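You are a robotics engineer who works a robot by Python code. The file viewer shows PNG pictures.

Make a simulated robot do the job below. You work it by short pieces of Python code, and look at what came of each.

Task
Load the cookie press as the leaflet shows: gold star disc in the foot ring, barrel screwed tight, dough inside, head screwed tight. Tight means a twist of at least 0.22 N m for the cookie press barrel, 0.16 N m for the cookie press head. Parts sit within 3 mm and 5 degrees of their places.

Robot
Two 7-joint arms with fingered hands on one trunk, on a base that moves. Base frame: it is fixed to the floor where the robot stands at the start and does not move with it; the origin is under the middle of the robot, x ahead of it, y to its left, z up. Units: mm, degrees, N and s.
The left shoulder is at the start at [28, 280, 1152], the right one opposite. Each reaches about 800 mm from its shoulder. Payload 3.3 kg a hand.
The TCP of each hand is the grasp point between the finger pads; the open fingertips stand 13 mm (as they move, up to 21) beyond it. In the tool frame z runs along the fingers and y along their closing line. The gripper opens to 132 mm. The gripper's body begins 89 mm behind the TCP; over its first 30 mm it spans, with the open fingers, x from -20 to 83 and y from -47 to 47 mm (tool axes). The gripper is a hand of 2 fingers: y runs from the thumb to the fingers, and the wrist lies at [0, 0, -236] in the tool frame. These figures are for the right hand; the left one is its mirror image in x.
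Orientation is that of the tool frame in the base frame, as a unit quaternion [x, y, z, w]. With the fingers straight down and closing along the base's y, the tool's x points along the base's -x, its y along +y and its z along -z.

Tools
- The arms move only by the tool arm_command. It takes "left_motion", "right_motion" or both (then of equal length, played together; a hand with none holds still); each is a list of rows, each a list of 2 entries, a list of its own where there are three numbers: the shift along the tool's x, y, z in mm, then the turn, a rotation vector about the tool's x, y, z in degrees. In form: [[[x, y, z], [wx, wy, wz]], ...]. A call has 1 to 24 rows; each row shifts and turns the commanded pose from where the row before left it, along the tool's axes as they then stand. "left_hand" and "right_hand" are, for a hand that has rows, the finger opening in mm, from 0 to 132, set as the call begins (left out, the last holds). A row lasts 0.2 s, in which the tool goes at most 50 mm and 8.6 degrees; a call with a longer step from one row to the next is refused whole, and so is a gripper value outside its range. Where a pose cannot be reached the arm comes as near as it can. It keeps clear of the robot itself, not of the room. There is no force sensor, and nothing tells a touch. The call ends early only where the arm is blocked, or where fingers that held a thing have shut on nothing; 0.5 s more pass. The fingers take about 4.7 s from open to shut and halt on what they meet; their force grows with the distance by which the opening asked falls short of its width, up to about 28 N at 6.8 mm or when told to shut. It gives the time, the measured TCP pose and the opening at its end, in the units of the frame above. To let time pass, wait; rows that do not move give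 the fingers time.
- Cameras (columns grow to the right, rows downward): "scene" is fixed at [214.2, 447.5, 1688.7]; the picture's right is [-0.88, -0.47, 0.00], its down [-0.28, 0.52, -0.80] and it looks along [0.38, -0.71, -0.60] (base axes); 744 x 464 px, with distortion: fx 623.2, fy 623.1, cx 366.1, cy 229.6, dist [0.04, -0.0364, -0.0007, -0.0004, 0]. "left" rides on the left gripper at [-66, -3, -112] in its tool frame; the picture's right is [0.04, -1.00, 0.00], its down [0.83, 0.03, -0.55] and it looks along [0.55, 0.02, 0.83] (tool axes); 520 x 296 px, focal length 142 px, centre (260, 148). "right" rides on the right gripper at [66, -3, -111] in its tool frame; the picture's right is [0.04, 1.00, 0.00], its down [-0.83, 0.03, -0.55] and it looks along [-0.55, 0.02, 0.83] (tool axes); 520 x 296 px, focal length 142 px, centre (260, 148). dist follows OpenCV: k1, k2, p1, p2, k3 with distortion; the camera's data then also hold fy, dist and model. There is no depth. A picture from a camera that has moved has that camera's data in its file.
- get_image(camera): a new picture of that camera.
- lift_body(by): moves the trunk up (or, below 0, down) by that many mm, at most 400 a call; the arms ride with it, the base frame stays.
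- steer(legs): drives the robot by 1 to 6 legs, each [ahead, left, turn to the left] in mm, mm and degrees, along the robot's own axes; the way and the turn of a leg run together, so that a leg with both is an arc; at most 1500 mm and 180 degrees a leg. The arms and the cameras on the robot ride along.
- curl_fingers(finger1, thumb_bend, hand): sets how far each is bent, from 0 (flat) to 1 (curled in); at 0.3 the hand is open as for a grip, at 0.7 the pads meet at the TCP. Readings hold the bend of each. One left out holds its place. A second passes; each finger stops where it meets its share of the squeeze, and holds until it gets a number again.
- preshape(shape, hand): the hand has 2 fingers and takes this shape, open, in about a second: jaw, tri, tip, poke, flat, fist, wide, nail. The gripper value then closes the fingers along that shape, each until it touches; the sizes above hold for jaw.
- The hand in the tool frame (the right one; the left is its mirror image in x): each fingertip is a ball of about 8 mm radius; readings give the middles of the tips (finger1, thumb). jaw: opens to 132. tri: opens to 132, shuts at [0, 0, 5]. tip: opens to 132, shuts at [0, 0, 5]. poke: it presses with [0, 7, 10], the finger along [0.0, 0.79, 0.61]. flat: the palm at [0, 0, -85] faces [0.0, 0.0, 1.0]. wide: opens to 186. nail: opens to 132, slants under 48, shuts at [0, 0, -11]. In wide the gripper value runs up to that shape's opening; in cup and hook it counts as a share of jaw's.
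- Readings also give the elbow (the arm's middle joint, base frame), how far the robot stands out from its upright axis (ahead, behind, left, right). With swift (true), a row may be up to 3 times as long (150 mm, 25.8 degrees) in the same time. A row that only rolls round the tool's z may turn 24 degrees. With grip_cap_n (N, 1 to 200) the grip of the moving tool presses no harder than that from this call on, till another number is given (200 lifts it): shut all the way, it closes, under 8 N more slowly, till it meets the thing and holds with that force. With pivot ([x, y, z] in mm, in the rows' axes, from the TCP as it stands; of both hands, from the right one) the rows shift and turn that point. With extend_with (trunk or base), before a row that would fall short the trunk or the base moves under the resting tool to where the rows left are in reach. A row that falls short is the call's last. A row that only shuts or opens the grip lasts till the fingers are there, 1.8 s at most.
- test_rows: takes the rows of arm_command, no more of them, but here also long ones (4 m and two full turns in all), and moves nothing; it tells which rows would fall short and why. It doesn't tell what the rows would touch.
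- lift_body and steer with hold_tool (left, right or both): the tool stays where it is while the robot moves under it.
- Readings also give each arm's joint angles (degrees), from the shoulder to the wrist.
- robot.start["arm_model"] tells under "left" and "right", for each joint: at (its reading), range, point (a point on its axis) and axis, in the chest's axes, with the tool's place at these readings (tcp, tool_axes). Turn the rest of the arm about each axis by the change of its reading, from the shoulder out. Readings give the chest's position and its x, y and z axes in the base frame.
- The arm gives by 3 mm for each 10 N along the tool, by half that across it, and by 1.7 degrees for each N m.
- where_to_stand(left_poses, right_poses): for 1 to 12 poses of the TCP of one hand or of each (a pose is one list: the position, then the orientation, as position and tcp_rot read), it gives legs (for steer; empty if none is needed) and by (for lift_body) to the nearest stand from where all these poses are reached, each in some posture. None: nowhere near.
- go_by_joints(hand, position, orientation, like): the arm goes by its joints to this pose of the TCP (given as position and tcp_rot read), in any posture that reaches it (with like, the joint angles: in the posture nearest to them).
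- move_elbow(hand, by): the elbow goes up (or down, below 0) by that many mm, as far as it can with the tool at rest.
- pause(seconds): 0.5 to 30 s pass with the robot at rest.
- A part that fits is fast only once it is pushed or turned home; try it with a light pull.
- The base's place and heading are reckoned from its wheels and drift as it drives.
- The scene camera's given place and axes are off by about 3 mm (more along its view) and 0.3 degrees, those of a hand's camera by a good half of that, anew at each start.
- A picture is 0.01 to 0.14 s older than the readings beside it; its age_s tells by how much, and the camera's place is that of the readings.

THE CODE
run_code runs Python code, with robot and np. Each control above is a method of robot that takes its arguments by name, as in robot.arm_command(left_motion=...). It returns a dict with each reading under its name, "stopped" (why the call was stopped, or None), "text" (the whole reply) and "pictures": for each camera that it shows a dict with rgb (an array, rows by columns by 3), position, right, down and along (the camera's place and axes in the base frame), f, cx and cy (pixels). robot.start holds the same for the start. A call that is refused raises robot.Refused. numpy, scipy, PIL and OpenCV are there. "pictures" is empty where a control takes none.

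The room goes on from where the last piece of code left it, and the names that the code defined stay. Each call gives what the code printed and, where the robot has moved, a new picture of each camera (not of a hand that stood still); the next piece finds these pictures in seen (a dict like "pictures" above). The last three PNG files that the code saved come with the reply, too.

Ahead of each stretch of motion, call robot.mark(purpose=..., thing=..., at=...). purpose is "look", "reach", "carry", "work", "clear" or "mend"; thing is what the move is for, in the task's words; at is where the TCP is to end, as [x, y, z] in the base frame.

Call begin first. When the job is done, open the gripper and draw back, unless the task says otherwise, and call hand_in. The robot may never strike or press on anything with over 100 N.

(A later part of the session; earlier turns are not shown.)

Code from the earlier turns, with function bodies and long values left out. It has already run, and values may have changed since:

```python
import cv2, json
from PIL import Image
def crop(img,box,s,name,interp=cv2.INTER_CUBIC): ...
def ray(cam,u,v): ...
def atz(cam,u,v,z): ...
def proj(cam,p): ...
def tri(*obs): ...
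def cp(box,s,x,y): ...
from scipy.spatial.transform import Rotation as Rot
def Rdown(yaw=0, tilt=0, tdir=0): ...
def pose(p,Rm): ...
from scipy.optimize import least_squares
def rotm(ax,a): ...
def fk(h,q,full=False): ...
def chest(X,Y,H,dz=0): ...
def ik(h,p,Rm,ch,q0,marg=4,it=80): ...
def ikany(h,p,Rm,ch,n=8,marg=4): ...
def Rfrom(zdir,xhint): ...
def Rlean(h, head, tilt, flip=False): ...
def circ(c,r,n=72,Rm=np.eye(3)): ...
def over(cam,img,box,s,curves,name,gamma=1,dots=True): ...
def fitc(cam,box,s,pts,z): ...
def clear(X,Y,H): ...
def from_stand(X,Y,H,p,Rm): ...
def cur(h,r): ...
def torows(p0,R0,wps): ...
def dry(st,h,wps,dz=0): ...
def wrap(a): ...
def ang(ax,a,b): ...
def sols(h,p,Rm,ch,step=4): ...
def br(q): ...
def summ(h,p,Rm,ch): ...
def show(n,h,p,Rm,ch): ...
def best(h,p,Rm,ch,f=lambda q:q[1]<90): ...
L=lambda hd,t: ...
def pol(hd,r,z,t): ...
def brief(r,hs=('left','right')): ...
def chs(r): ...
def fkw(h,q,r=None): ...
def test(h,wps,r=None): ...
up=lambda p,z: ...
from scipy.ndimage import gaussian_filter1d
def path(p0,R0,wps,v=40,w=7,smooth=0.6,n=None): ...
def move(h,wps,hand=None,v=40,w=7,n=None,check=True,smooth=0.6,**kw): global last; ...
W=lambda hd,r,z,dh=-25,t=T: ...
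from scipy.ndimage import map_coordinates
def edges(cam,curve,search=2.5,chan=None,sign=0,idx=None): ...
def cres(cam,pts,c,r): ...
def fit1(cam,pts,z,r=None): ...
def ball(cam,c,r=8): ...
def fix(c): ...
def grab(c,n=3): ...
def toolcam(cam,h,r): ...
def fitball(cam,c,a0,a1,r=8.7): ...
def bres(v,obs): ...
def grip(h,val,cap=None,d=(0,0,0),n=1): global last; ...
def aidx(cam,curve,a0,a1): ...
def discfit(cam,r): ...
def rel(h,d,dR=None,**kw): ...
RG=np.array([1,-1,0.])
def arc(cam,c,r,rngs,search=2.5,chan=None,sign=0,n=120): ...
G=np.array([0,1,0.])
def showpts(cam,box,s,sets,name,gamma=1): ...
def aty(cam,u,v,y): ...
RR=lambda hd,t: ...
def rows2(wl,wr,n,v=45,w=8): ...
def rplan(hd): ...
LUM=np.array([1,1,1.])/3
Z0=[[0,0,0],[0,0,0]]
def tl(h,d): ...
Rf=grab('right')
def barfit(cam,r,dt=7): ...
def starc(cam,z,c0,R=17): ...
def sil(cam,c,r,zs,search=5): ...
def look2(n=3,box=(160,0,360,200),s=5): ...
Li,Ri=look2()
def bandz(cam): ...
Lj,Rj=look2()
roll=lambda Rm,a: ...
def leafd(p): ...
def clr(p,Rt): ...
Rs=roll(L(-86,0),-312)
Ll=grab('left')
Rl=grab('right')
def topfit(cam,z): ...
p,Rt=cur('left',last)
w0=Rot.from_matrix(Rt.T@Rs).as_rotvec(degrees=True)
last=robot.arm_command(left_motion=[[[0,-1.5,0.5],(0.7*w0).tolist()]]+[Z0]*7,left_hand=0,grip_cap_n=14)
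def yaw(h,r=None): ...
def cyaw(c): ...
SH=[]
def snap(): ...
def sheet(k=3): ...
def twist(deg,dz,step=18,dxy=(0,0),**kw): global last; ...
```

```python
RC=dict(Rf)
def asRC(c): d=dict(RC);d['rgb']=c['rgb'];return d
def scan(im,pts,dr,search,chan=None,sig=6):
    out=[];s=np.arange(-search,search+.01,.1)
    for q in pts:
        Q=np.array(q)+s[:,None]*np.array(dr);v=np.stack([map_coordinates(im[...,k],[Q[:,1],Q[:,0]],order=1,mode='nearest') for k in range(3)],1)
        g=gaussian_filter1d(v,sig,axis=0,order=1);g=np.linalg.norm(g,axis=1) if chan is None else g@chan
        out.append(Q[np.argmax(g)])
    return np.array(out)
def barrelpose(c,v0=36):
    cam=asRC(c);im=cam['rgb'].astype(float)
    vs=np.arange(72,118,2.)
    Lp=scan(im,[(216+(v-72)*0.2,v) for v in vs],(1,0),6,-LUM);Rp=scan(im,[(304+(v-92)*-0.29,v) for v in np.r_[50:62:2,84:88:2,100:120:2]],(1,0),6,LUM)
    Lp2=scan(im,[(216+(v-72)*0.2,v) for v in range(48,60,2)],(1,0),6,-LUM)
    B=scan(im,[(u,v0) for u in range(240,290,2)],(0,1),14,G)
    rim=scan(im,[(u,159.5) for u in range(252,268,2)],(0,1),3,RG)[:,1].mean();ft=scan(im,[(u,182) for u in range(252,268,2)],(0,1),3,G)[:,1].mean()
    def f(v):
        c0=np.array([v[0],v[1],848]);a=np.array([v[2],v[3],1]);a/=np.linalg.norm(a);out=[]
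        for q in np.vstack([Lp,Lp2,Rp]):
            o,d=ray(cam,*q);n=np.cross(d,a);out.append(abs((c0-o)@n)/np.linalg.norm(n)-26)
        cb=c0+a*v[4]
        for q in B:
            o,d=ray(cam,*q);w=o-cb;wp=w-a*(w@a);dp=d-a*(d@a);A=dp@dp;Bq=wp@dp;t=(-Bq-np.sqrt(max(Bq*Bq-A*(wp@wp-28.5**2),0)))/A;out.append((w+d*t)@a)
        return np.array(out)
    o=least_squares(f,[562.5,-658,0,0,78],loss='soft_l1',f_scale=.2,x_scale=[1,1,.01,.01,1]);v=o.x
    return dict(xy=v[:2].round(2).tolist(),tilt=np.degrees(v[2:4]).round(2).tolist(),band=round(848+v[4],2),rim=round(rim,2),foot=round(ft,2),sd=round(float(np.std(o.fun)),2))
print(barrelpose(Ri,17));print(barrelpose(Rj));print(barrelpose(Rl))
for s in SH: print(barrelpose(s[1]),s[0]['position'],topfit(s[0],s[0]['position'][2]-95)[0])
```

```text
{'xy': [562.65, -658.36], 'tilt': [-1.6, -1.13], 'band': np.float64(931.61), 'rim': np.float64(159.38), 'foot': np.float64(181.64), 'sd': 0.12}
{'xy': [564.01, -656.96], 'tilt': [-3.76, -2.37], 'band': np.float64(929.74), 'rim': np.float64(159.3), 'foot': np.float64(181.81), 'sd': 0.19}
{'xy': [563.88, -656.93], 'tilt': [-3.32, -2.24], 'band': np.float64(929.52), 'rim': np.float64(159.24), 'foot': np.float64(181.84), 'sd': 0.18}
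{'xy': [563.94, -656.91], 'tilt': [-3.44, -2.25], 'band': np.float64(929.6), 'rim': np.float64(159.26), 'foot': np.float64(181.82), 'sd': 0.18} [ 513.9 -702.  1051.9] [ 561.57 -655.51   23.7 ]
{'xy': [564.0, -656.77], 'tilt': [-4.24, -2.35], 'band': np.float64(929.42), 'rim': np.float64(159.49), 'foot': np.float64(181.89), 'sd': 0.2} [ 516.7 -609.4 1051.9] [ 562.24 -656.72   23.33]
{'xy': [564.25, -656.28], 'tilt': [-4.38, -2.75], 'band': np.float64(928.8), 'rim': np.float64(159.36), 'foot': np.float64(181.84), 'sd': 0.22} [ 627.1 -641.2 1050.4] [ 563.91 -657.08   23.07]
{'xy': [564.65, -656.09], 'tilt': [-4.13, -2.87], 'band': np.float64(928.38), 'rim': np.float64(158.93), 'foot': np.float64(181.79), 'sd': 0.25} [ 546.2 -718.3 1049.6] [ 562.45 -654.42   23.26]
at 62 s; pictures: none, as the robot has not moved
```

```python
grip('left',72)
twist(-320,0,23.5)
snap();print(barrelpose(SH[-1][1]))
for z in (954,956):print(topfit(SH[-1][0],z))
a=np.hstack([cv2.resize(np.ascontiguousarray(c['rgb'][0:195,180:345]),None,fx=4,fy=4,interpolation=cv2.INTER_CUBIC) for c in (Rl,SH[-1][1])]);Image.fromarray(a).save('b.png')
a=np.hstack([cv2.resize(np.ascontiguousarray(c['rgb'][65:185,205:320]),None,fx=5,fy=5,interpolation=cv2.INTER_CUBIC) for c in (Ll,SH[-1][0])]);Image.fromarray(a).save('a.png')
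```

```text
t 62.7 stopped None base [111.7, -416.7, -51.3] chest [122.5, -427.6, 1150.3]
  left [562.9, -656.8, 937.7] [0.776, 0.631, -0.001, -0.001] open 71.3 [[0.2, 44.3, 4.7], [0.6, -45.1, 3.8]] [127.5, 9.0, -136.7, 82.0, -54.4, 39.5, -159.5] elb [527.4, -441.1, 1303.7]
t 66.0 stopped None base [111.7, -416.7, -51.3] chest [122.6, -427.6, 1150.7]
  left [561.7, -655.7, 936.8] [0.945, 0.328, 0.002, -0.004] open 71.3 [[0.2, 44.3, 4.7], [0.6, -45.1, 3.8]] [118.3, 13.0, -118.3, 75.5, -75.5, 30.0, 149.4] elb [547.7, -443.9, 1269.2]
  right [559.5, -660.5, 842.0] [0.806, 0.141, 0.567, -0.1] open 58.2 [[0.5, 35.0, 5.0], [0.3, -39.7, 4.6]] [41.0, -9.4, -44.2, 60.1, -34.9, -12.9, 110.4] elb [86.4, -724.2, 944.8]
yaw -51.72 125.88 right -69.22 band (42.0, 924.8, [[562.9, -657.5], [560.5, -659.3]])
{'xy': [564.19, -656.44], 'tilt': [-4.02, -2.63], 'band': np.float64(927.66), 'rim': np.float64(159.36), 'foot': np.float64(181.86), 'sd': 0.21}
(array([ 561.82, -654.83,   23.77]), 0.2, 120)
(array([ 560.71, -655.67,   23.27]), 0.19, 120)
at 66 s; pictures: scene, left, b.png, a.png
```

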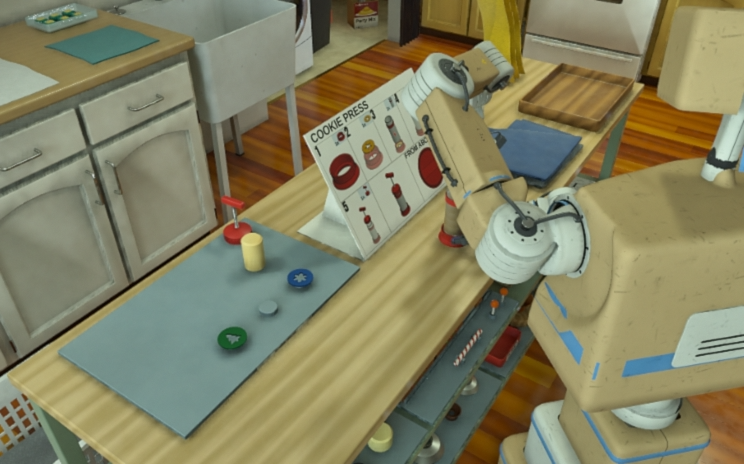

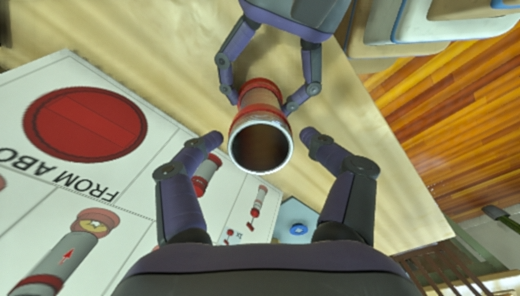

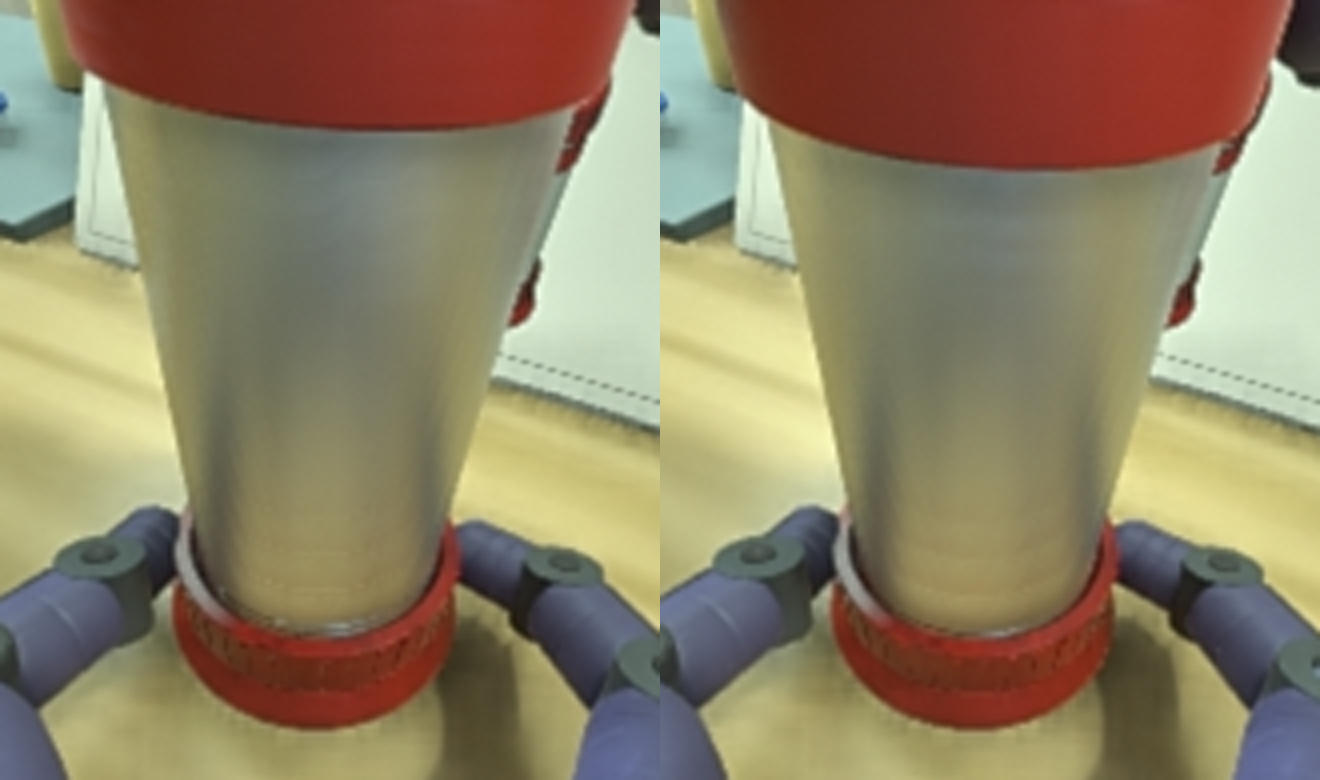

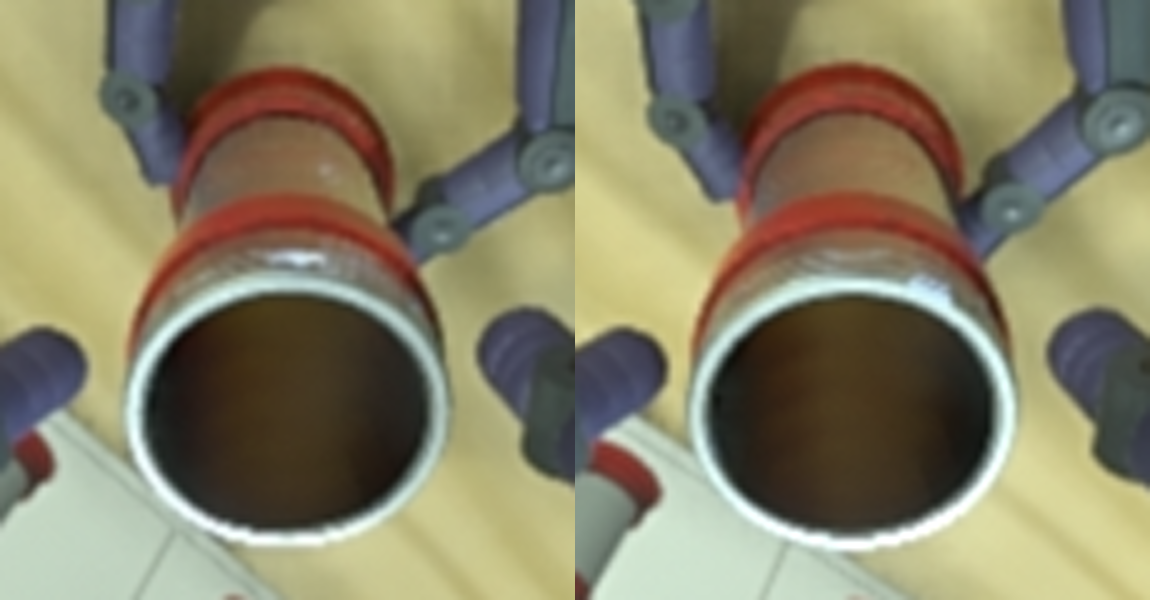

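```python
last=robot.arm_command(left_motion=[[[0,-0.5,0],[0,0,-8]]]+[Z0]*6,left_hand=0,grip_cap_n=12);brief(last,('left',))
snap();y0=(yaw('left'),cyaw(SH[-1][0]));tot=0
def step(deg,dz,st=15,**kw):
    global tot
    twist(deg,dz,st,**kw);tot+=deg;snap();print('tot',tot,'lag',round(wrap(yaw('left')-y0[0]+tot),2),round(wrap(cyaw(SH[-1][0])-y0[1]+tot),2),barrelpose(SH[-1][1],44))
step(120,1.0);sheet(2)
```

```text
t 67.6 stopped None base [111.7, -416.7, -51.3] chest [122.6, -427.5, 1150.7]
  left [562.0, -656.1, 937.5] [0.92, 0.392, -0.001, -0.004] open 53.6 [[0.2, 34.8, 4.9], [0.1, -34.6, 5.1]] [117.5, 13.3, -116.7, 74.7, -77.2, 29.2, 156.2] elb [550.6, -446.1, 1264.6]
yaw -43.84 133.81 right -69.23 band (42.2, 924.81, [[562.9, -657.5], [560.4, -659.3]])
t 69.6 stopped None base [111.7, -416.7, -51.3] chest [122.5, -427.6, 1150.4]
  left [562.0, -655.5, 936.8] [0.798, -0.603, -0.002, -0.001] open 53.6 [[0.2, 34.8, 4.9], [-0.7, -34.1, 3.8]] [123.2, 11.5, -127.9, 79.4, -65.0, 35.1, 42.7] elb [540.5, -440.8, 1287.4]
  right [559.4, -660.2, 842.1] [0.805, 0.141, 0.567, -0.099] open 58.2 [[0.5, 35.0, 5.0], [0.3, -39.7, 4.6]] [40.9, -9.4, -44.3, 60.3, -34.8, -13.1, 110.3] elb [85.0, -723.7, 943.1]
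yaw -164.15 13.64 right -69.25 band (41.4, 925.39, [[562.6, -656.9], [559.1, -658.9]])
tot 120 lag -0.31 -0.17 {'xy': [564.86, -655.54], 'tilt': [-5.63, -3.5], 'band': np.float64(928.82), 'rim': np.float64(159.48), 'foot': np.float64(182.02), 'sd': 1.49}
at 70 s; pictures: scene, left, a.png, b.png
```

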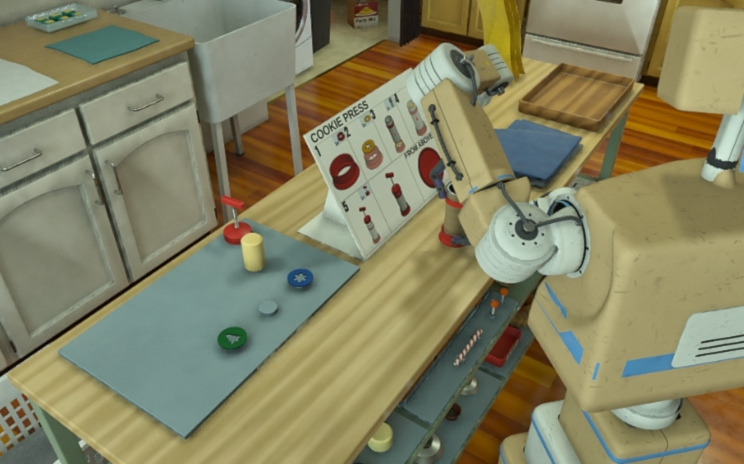

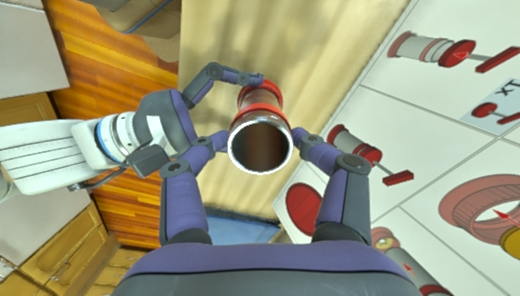

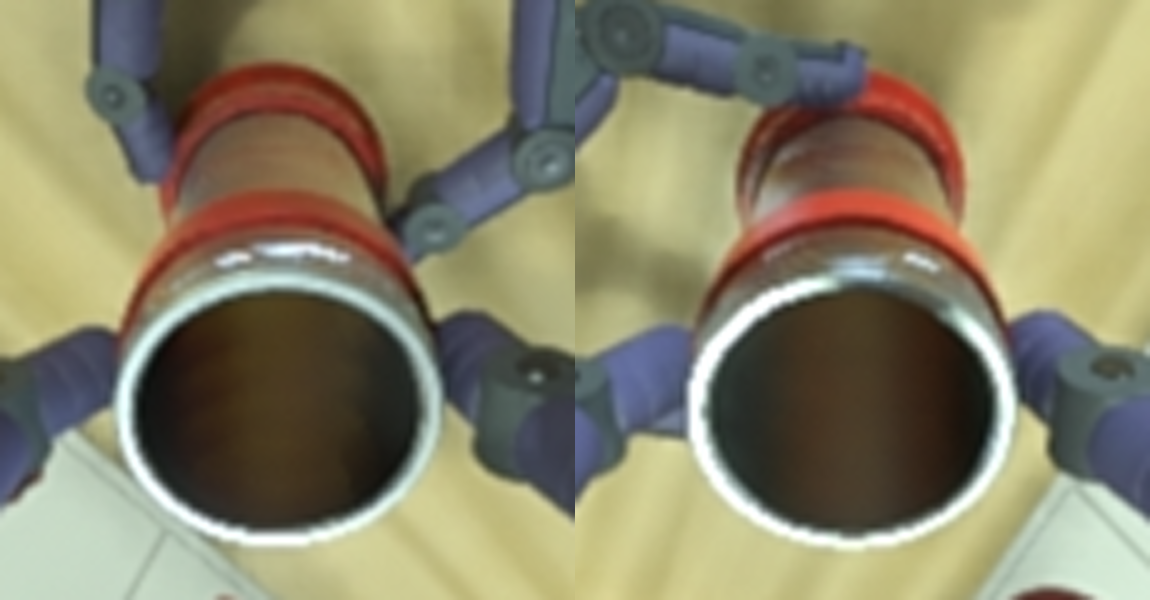

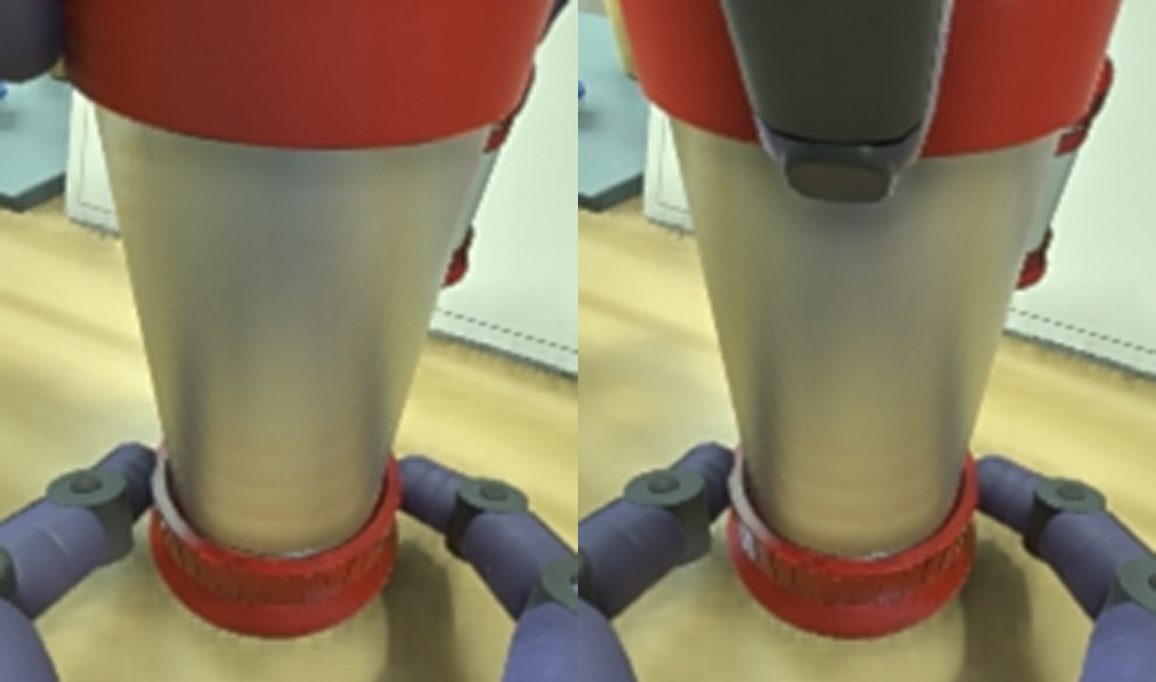

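```python
step(95,0.8);sheet(2)
```

```text
t 71.4 stopped None base [111.7, -416.7, -51.3] chest [122.4, -427.5, 1150.4]
  left [562.2, -655.4, 936.4] [-0.097, 0.995, -0.001, 0.0] open 53.1 [[0.2, 34.8, 4.9], [0.0, -34.7, 4.3]] [124.4, 11.2, -130.3, 80.6, -61.8, 36.1, -50.3] elb [534.6, -444.1, 1287.9]
  right [559.7, -660.1, 842.3] [0.805, 0.141, 0.568, -0.099] open 58.2 [[0.5, 35.0, 5.0], [0.2, -39.7, 5.0]] [41.0, -9.5, -44.2, 60.1, -34.8, -13.0, 110.4] elb [88.3, -722.3, 940.6]
yaw 101.14 -81.11 right -69.26 band (44.8, 924.3, [[563.4, -656.7], [560.3, -659.0]])
tot 215 lag -0.02 0.08 {'xy': [565.45, -655.37], 'tilt': [-5.42, -3.56], 'band': np.float64(928.14), 'rim': np.float64(159.02), 'foot': np.float64(181.84), 'sd': 0.31}
at 71 s; pictures: scene, left, a.png, b.png
```

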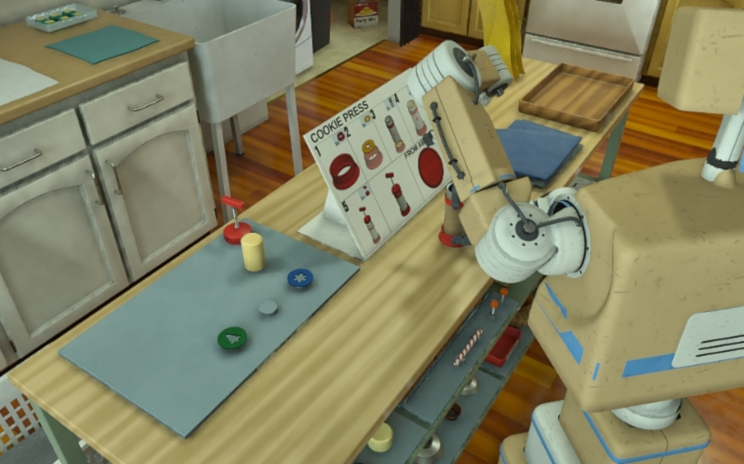

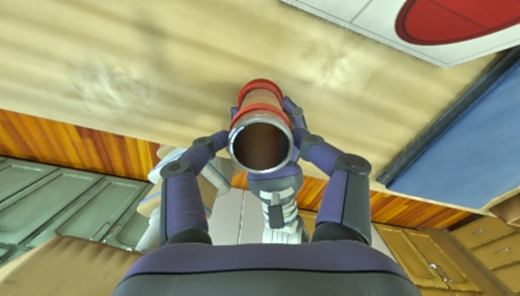

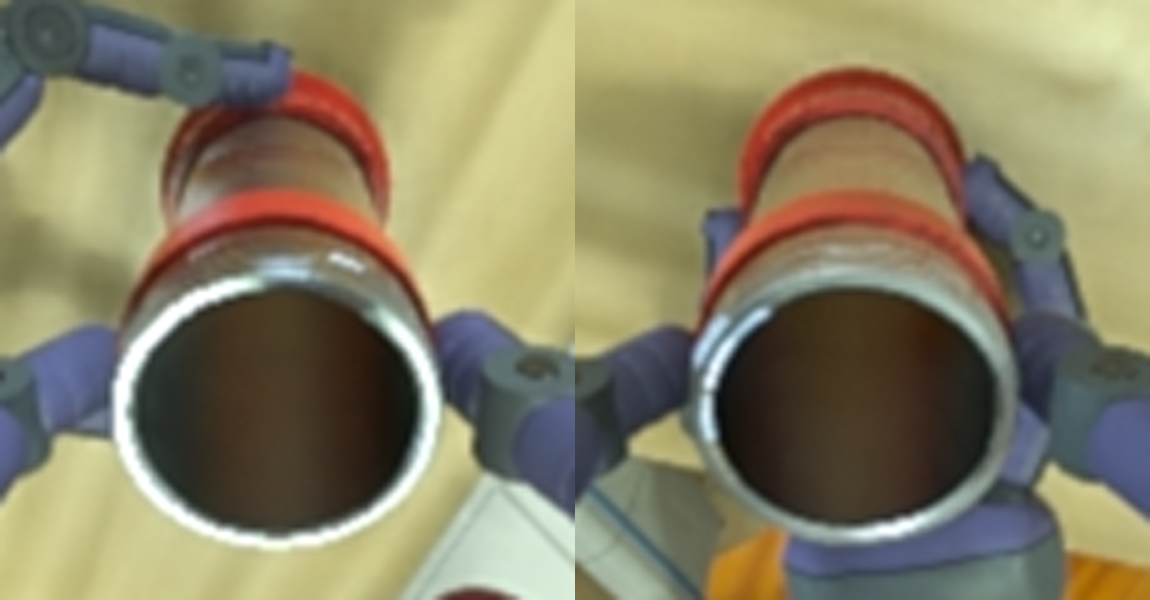

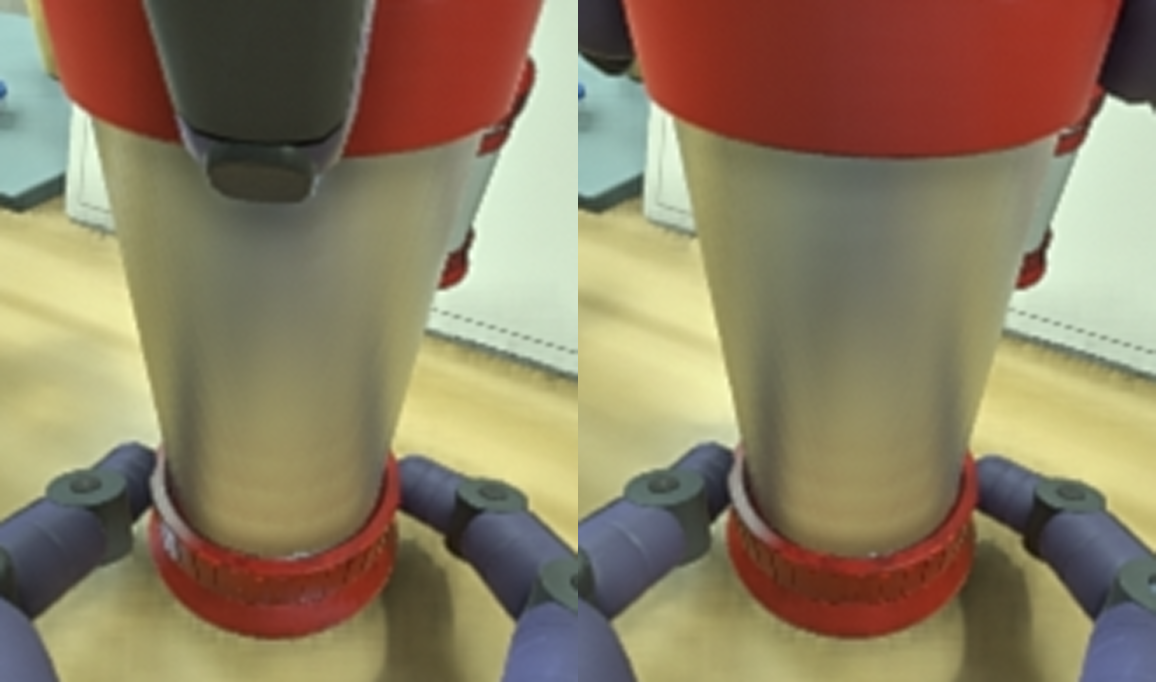

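```python
step(112,1.2,dxy=(-0.5,-0.5));sheet(2)
def knurl(c):
    cam=asRC(c);a=np.radians(np.arange(140,260,0.25));im=cam['rgb'].astype(float)[...,0];rows=[]
    for z in np.arange(845,833,-0.5):
        uv=proj(cam,np.stack([562.5+31.3*np.cos(a),-658.4+31.3*np.sin(a),0*a+z],1));rows.append(map_coordinates(im,[uv[:,1],uv[:,0]],order=3))
    k=np.array(rows);return k-gaussian_filter1d(k,20,axis=1)
K=np.vstack([np.vstack([knurl(s[1]),np.full((3,480),20)]) for s in SH]);Image.fromarray(cv2.resize(np.clip(128+K*10,0,255).astype(np.uint8),None,fx=2.4,fy=3)).save('c.png')
```

```text
t 73.4 stopped None base [111.7, -416.7, -51.3] chest [123.4, -426.7, 1152.2]
  left [562.3, -656.8, 936.3] [0.771, 0.637, 0.001, -0.002] open 53.0 [[0.2, 34.8, 4.9], [0.0, -34.7, 4.3]] [125.6, 9.6, -133.9, 81.1, -57.9, 37.9, -160.3] elb [530.2, -446.3, 1298.7]
  right [559.4, -660.6, 841.9] [0.806, 0.141, 0.566, -0.1] open 58.2 [[0.5, 35.0, 5.0], [0.5, -39.7, 4.6]] [40.9, -9.4, -44.2, 60.0, -34.8, -12.9, 110.3] elb [85.7, -727.7, 943.4]
yaw -10.87 166.73 right -69.29 band (50.5, 922.52, [[562.8, -657.6], [560.0, -659.3]])
tot 327 lag -0.03 -0.08 {'xy': [564.22, -656.39], 'tilt': [-4.13, -2.6], 'band': np.float64(925.32), 'rim': np.float64(159.35), 'foot': np.float64(181.88), 'sd': 0.41}
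at 73 s; pictures: scene, left, a.png, b.png, c.png
```

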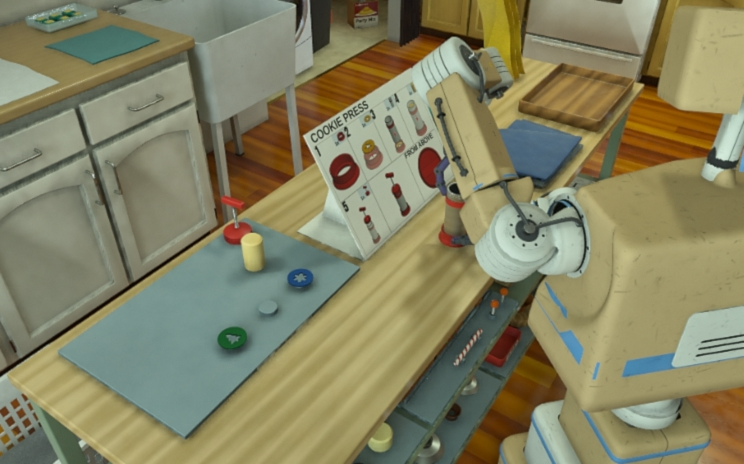

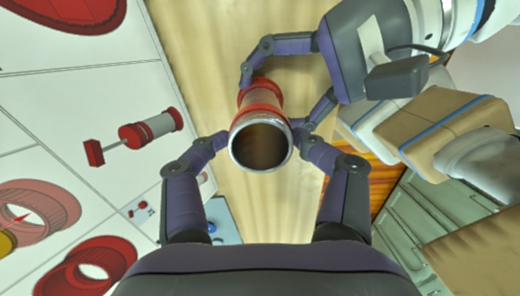

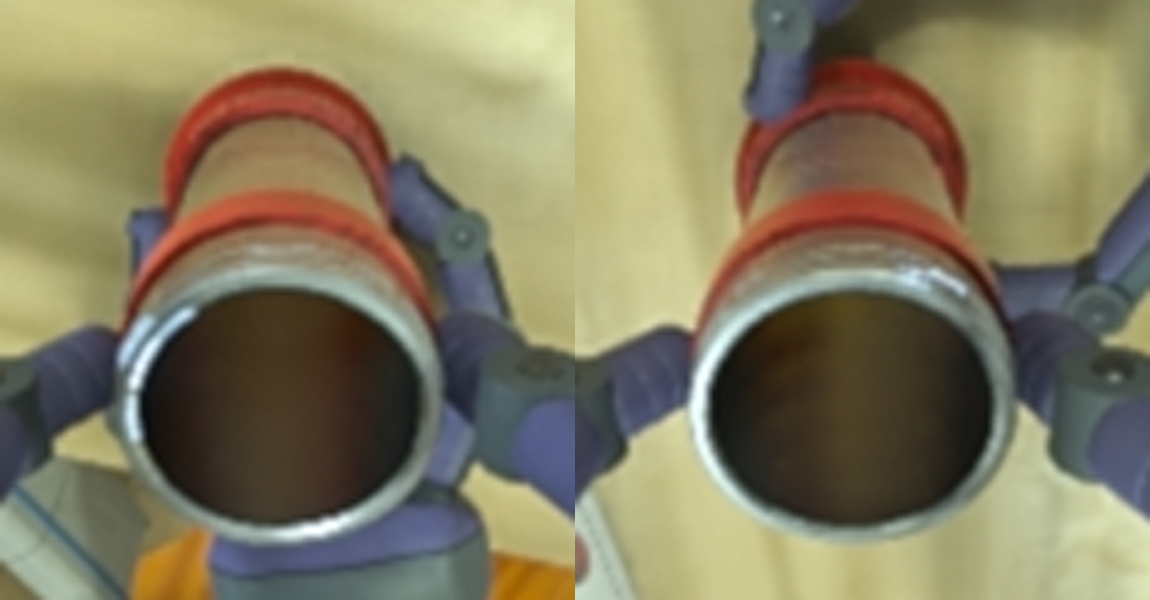

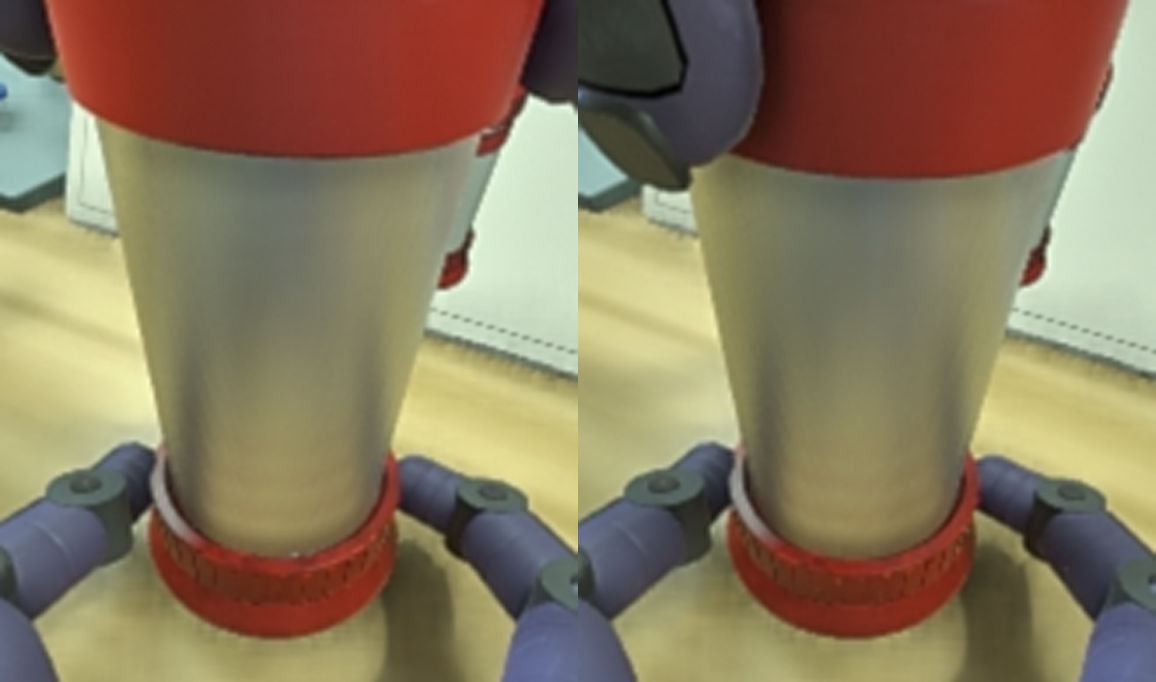

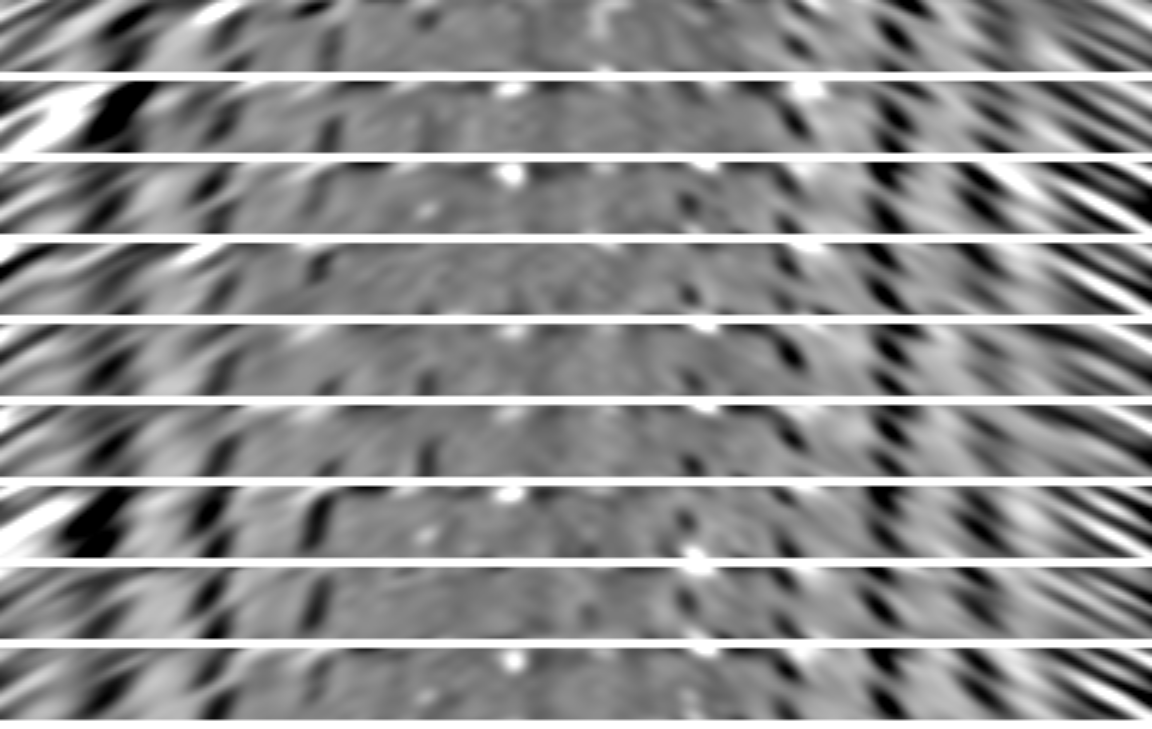

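```python
grip('left',72)
twist(-216,0,24)
last=robot.arm_command(left_motion=[[[0,0,0.8],[0,0,0]]]+[Z0]*6,left_hand=0,grip_cap_n=12);brief(last,('left',))
snap();y0=(yaw('left'),cyaw(SH[-1][0]));tot=0
step(90,0.7,11);sheet(2)
def kn(k=5):
    K=np.vstack([np.vstack([knurl(s[1]),np.full((3,480),20)]) for s in SH[-k:]]);Image.fromarray(cv2.resize(np.clip(128+K*10,0,255).astype(np.uint8),None,fx=2.4,fy=3)).save('c.png')
kn(3)
```

```text
t 74.4 stopped None base [111.7, -416.7, -51.3] chest [123.4, -426.8, 1152.2]
  left [562.2, -657.2, 936.8] [0.771, 0.637, 0.002, -0.003] open 71.9 [[-0.2, 44.0, 5.1], [-0.3, -44.9, 3.2]] [125.7, 9.6, -133.8, 81.1, -57.9, 38.0, -160.2] elb [530.2, -446.3, 1298.7]
t 76.8 stopped None base [111.7, -416.7, -51.3] chest [123.5, -426.8, 1152.4]
  left [560.9, -655.9, 933.9] [0.845, -0.534, -0.001, -0.002] open 71.7 [[-0.2, 44.0, 5.1], [-0.3, -44.9, 3.2]] [119.1, 12.8, -120.6, 76.9, -72.6, 30.7, 48.3] elb [544.7, -445.0, 1271.3]
  right [559.6, -660.5, 841.9] [0.806, 0.142, 0.566, -0.101] open 58.2 [[0.5, 35.0, 5.0], [0.5, -39.7, 4.6]] [41.0, -9.5, -44.3, 59.9, -34.8, -12.8, 110.3] elb [89.5, -724.4, 943.8]
t 79.1 stopped None base [111.7, -416.7, -51.3] chest [123.6, -426.8, 1152.4]
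  left [561.0, -655.5, 933.1] [0.845, -0.535, -0.001, -0.002] open 52.9 [[-0.4, 34.1, 5.0], [-0.5, -35.0, 3.8]] [119.1, 13.0, -120.5, 77.2, -72.6, 30.6, 48.3] elb [548.6, -444.6, 1270.8]
yaw -154.68 23.02 right -69.22 band (65.8, 917.57, [[562.9, -657.5], [560.4, -659.4]])
t 81.5 stopped None base [111.7, -416.7, -51.3] chest [123.5, -426.8, 1152.2]
  left [561.7, -656.1, 933.6] [-0.222, 0.975, 0.002, 0.002] open 52.9 [[-0.4, 34.1, 5.0], [-0.5, -35.0, 3.8]] [123.2, 10.9, -129.0, 79.8, -63.4, 35.2, -36.5] elb [536.9, -446.2, 1287.4]
  right [559.6, -660.7, 842.3] [0.806, 0.137, 0.568, -0.098] open 58.3 [[-0.2, 33.6, 3.4], [0.8, -39.9, 5.9]] [40.5, -9.4, -44.2, 60.6, -34.3, -13.4, 110.4] elb [85.5, -726.6, 940.5]
yaw 115.65 -66.65 right -69.77 band (55.3, 921.41, [[562.9, -657.8], [560.4, -659.2]])
tot 90 lag 0.33 0.33 {'xy': [563.19, -656.44], 'tilt': [-3.82, -2.2], 'band': np.float64(923.84), 'rim': np.float64(159.52), 'foot': np.float64(181.9), 'sd': 0.17}
at 81 s; pictures: scene, left, a.png, b.png, c.png
```

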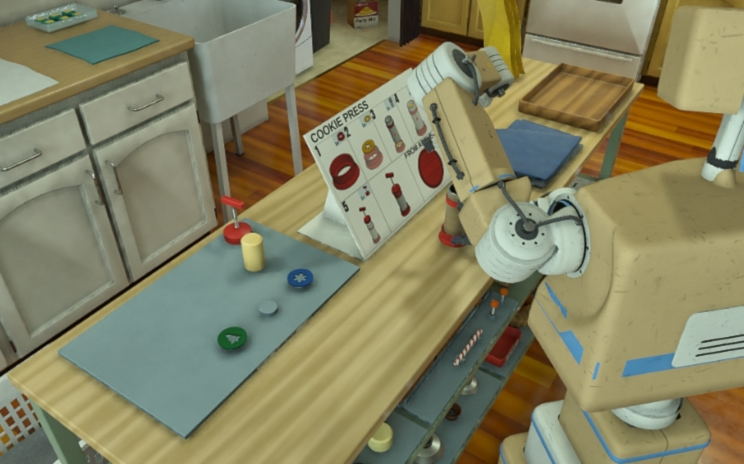

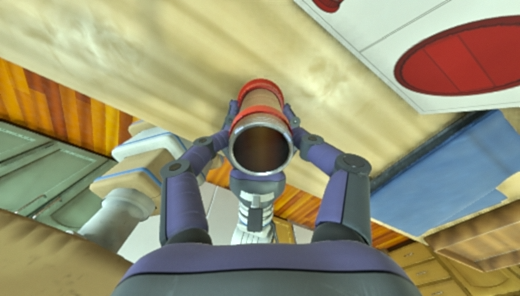

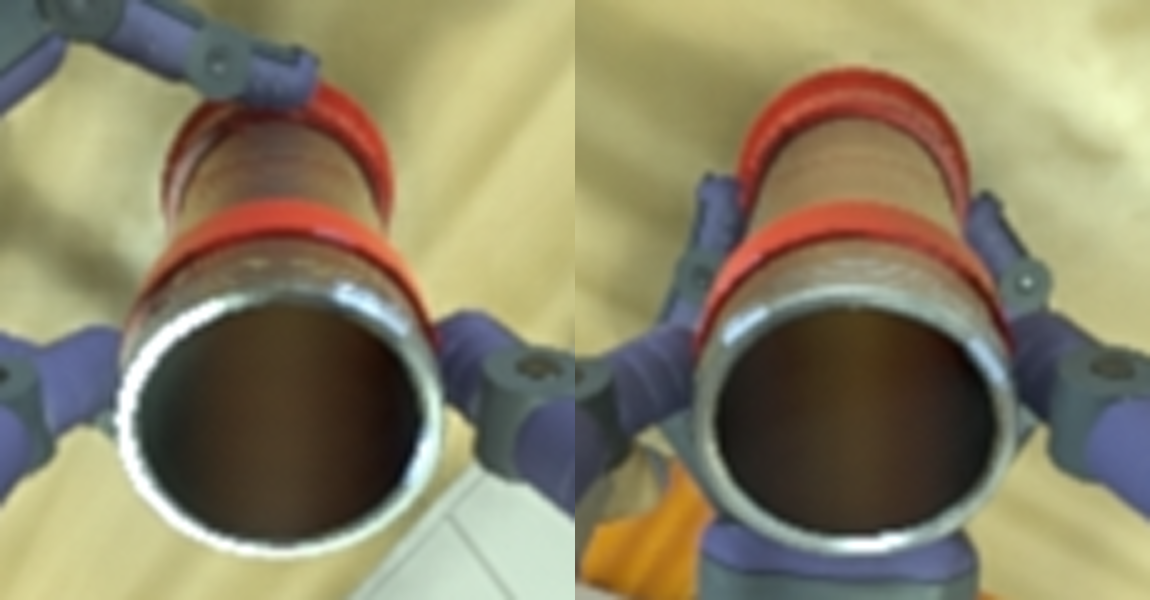

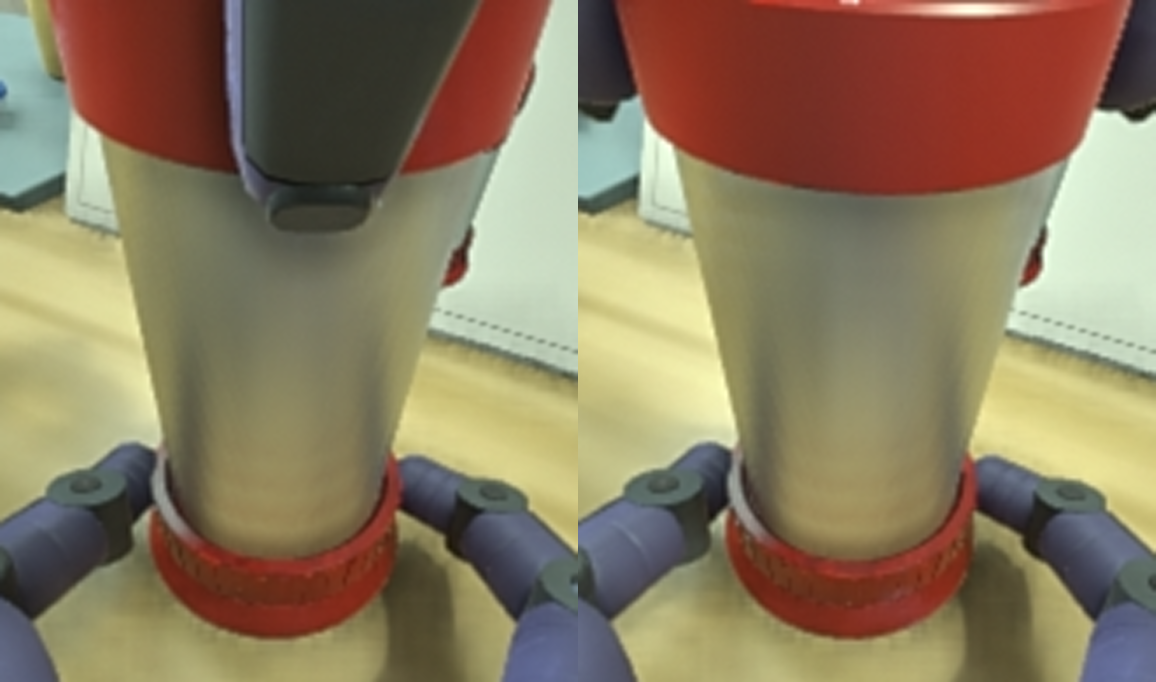

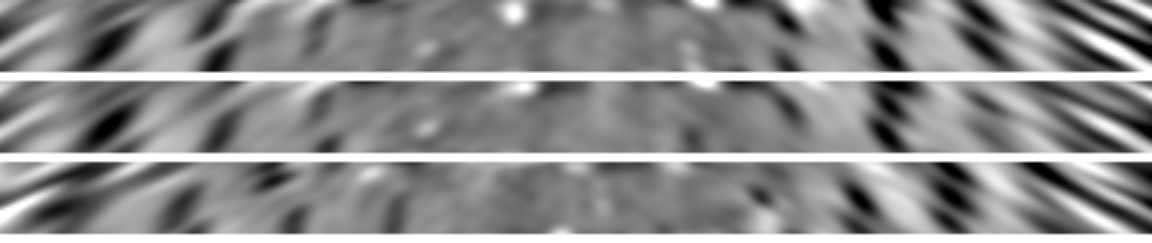

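```python
step(20,0,4);sheet(2);kn(3)
```

```text
t 83.0 stopped None base [111.7, -416.7, -51.3] chest [122.2, -427.4, 1151.4]
  left [560.2, -656.4, 933.2] [-0.051, 0.999, 0.003, 0.002] open 52.6 [[-0.4, 34.1, 5.0], [-1.0, -34.2, 3.9]] [123.4, 10.6, -129.2, 79.7, -63.4, 35.6, -56.3] elb [537.7, -445.0, 1285.7]
  right [558.5, -660.4, 842.9] [0.807, 0.135, 0.567, -0.098] open 58.8 [[-0.2, 33.6, 3.4], [0.0, -40.5, 4.8]] [40.6, -9.5, -44.2, 60.7, -34.2, -13.6, 110.5] elb [84.6, -725.5, 943.1]
yaw 95.85 -86.54 right -69.97 band (48.1, 923.2, [[564.8, -657.3], [562.4, -659.4]])
tot 110 lag 0.53 0.44 {'xy': [564.5, -655.15], 'tilt': [-3.84, -2.99], 'band': np.float64(925.69), 'rim': np.float64(158.74), 'foot': np.float64(182.11), 'sd': 0.27}
at 83 s; pictures: scene, left, a.png, b.png, c.png
```

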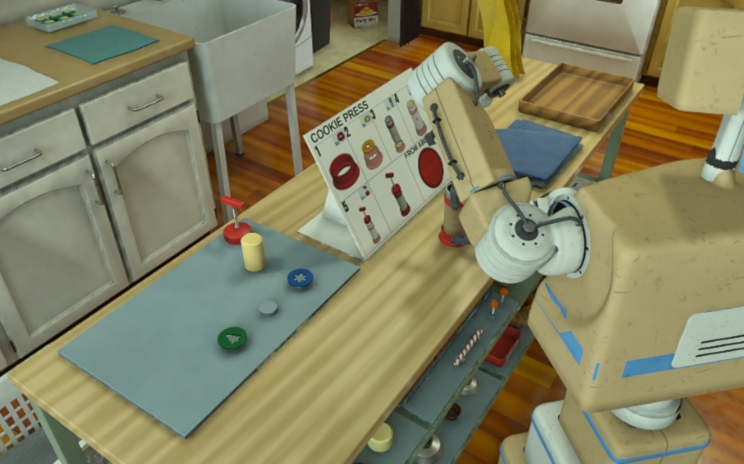

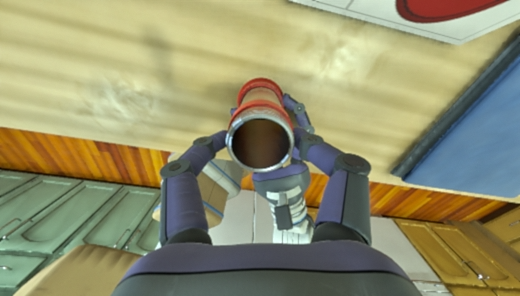

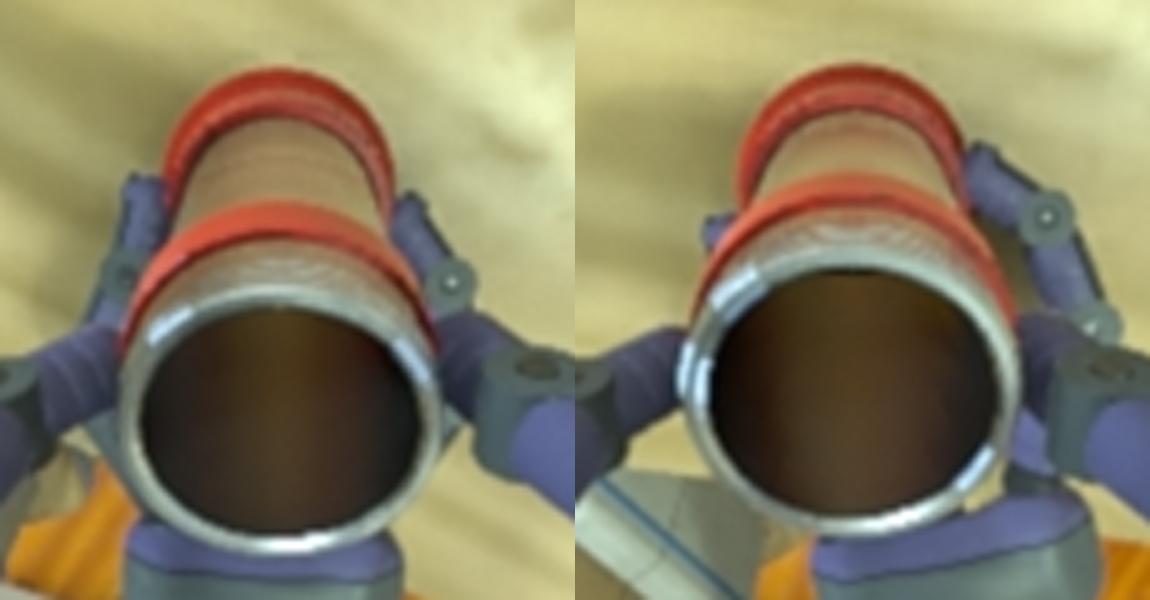

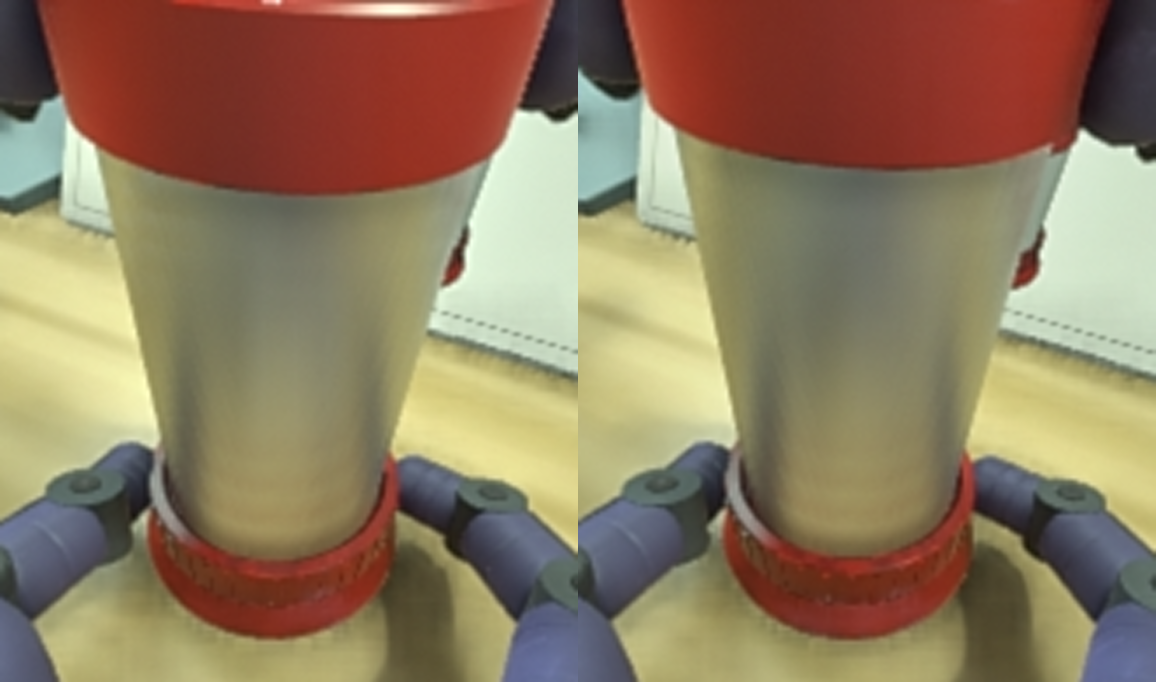

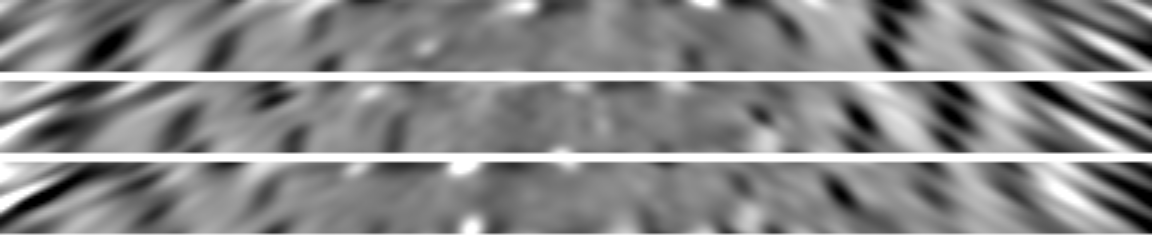

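```python
robot.mark(purpose='clear',thing='cookie press barrel',at=last['left_position'])
grip('left',74);snap();sheet(2)
def relrot(a,b,mask):
    g0=cv2.cvtColor(a['rgb'],cv2.COLOR_RGB2GRAY);g1=cv2.cvtColor(b['rgb'],cv2.COLOR_RGB2GRAY)
    p0=cv2.goodFeaturesToTrack(g0,200,0.02,6,mask=mask);p1,s,_=cv2.calcOpticalFlowPyrLK(g0,g1,p0,None,winSize=(13,13),maxLevel=1)
    p0=p0[s==1];p1=p1[s==1]
    def surf(q):
        o,d=ray(a,*q);P_=o+d*(824-o[2])/d[2] if d[2]<-0.05 else o+d*3000
        if P_[0]<495+0.107*P_[1] and d[2]<-0.05: P_=o+d*min(-o[2]/d[2],3000)
        n=np.cross([-0.107,-0.994,0],[0.5,-0.054,0.864]);t=(np.array([702.7,-485,824])-o)@n/(d@n)
        if t>0 and leafd(o+d*t)<3:P_=o+d*t
        return P_
    X=np.array([surf(q) for q in p0])
    def f(v):
        Rm=Rot.from_rotvec(v[:3],degrees=True).as_matrix();c=dict(a);c['position']=a['position']+v[3:]
        for k in('right','down','along'):c[k]=Rm@a[k]
        return (proj(c,X)-p1).ravel()
    o=least_squares(f,np.zeros(6),loss='cauchy',f_scale=.15);return o.x.round(2),len(X),round(float(np.median(np.abs(o.fun))),2)
mk=np.full((296,520),255,np.uint8);mk[60:,135:390]=0;mk[235:,100:420]=0;mk[:60,185:345]=0
mkl=mk.copy();mkl[150:,:150]=0
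print('left',relrot(SH[-2][0],SH[-1][0],mkl));print('right',relrot(SH[-2][1],SH[-1][1],mk))
print(barrelpose(SH[-1][1],50))
for z in (950,952):print(topfit(SH[-1][0],z))
```

```text
t 84.1 stopped None base [111.7, -416.7, -51.3] chest [122.4, -427.4, 1151.4]
  left [561.8, -655.8, 933.9] [-0.046, 0.999, 0.003, 0.002] open 73.2 [[0.4, 45.3, 5.0], [-0.3, -45.8, 4.5]] [123.5, 10.6, -129.3, 79.7, -63.3, 35.5, -56.7] elb [537.7, -445.0, 1285.7]
yaw 95.27 -87.02 right -69.3 band (53.2, 921.76, [[563.5, -656.9], [560.2, -659.3]])
left (array([-0.04, -0.12, -0.43,  0.36,  0.06,  0.01]), 52, 0.25)
right (array([-0.08,  0.14,  0.69,  0.11, -0.02, -0.24]), 101, 0.3)
{'xy': [564.46, -655.54], 'tilt': [-5.1, -3.36], 'band': np.float64(925.69), 'rim': np.float64(159.35), 'foot': np.float64(181.99), 'sd': 0.28}
(array([ 561.25, -656.47,   23.55]), 0.22, 119)
(array([ 562.61, -656.4 ,   23.06]), 0.21, 119)
at 84 s; pictures: scene, left, a.png, b.png
```

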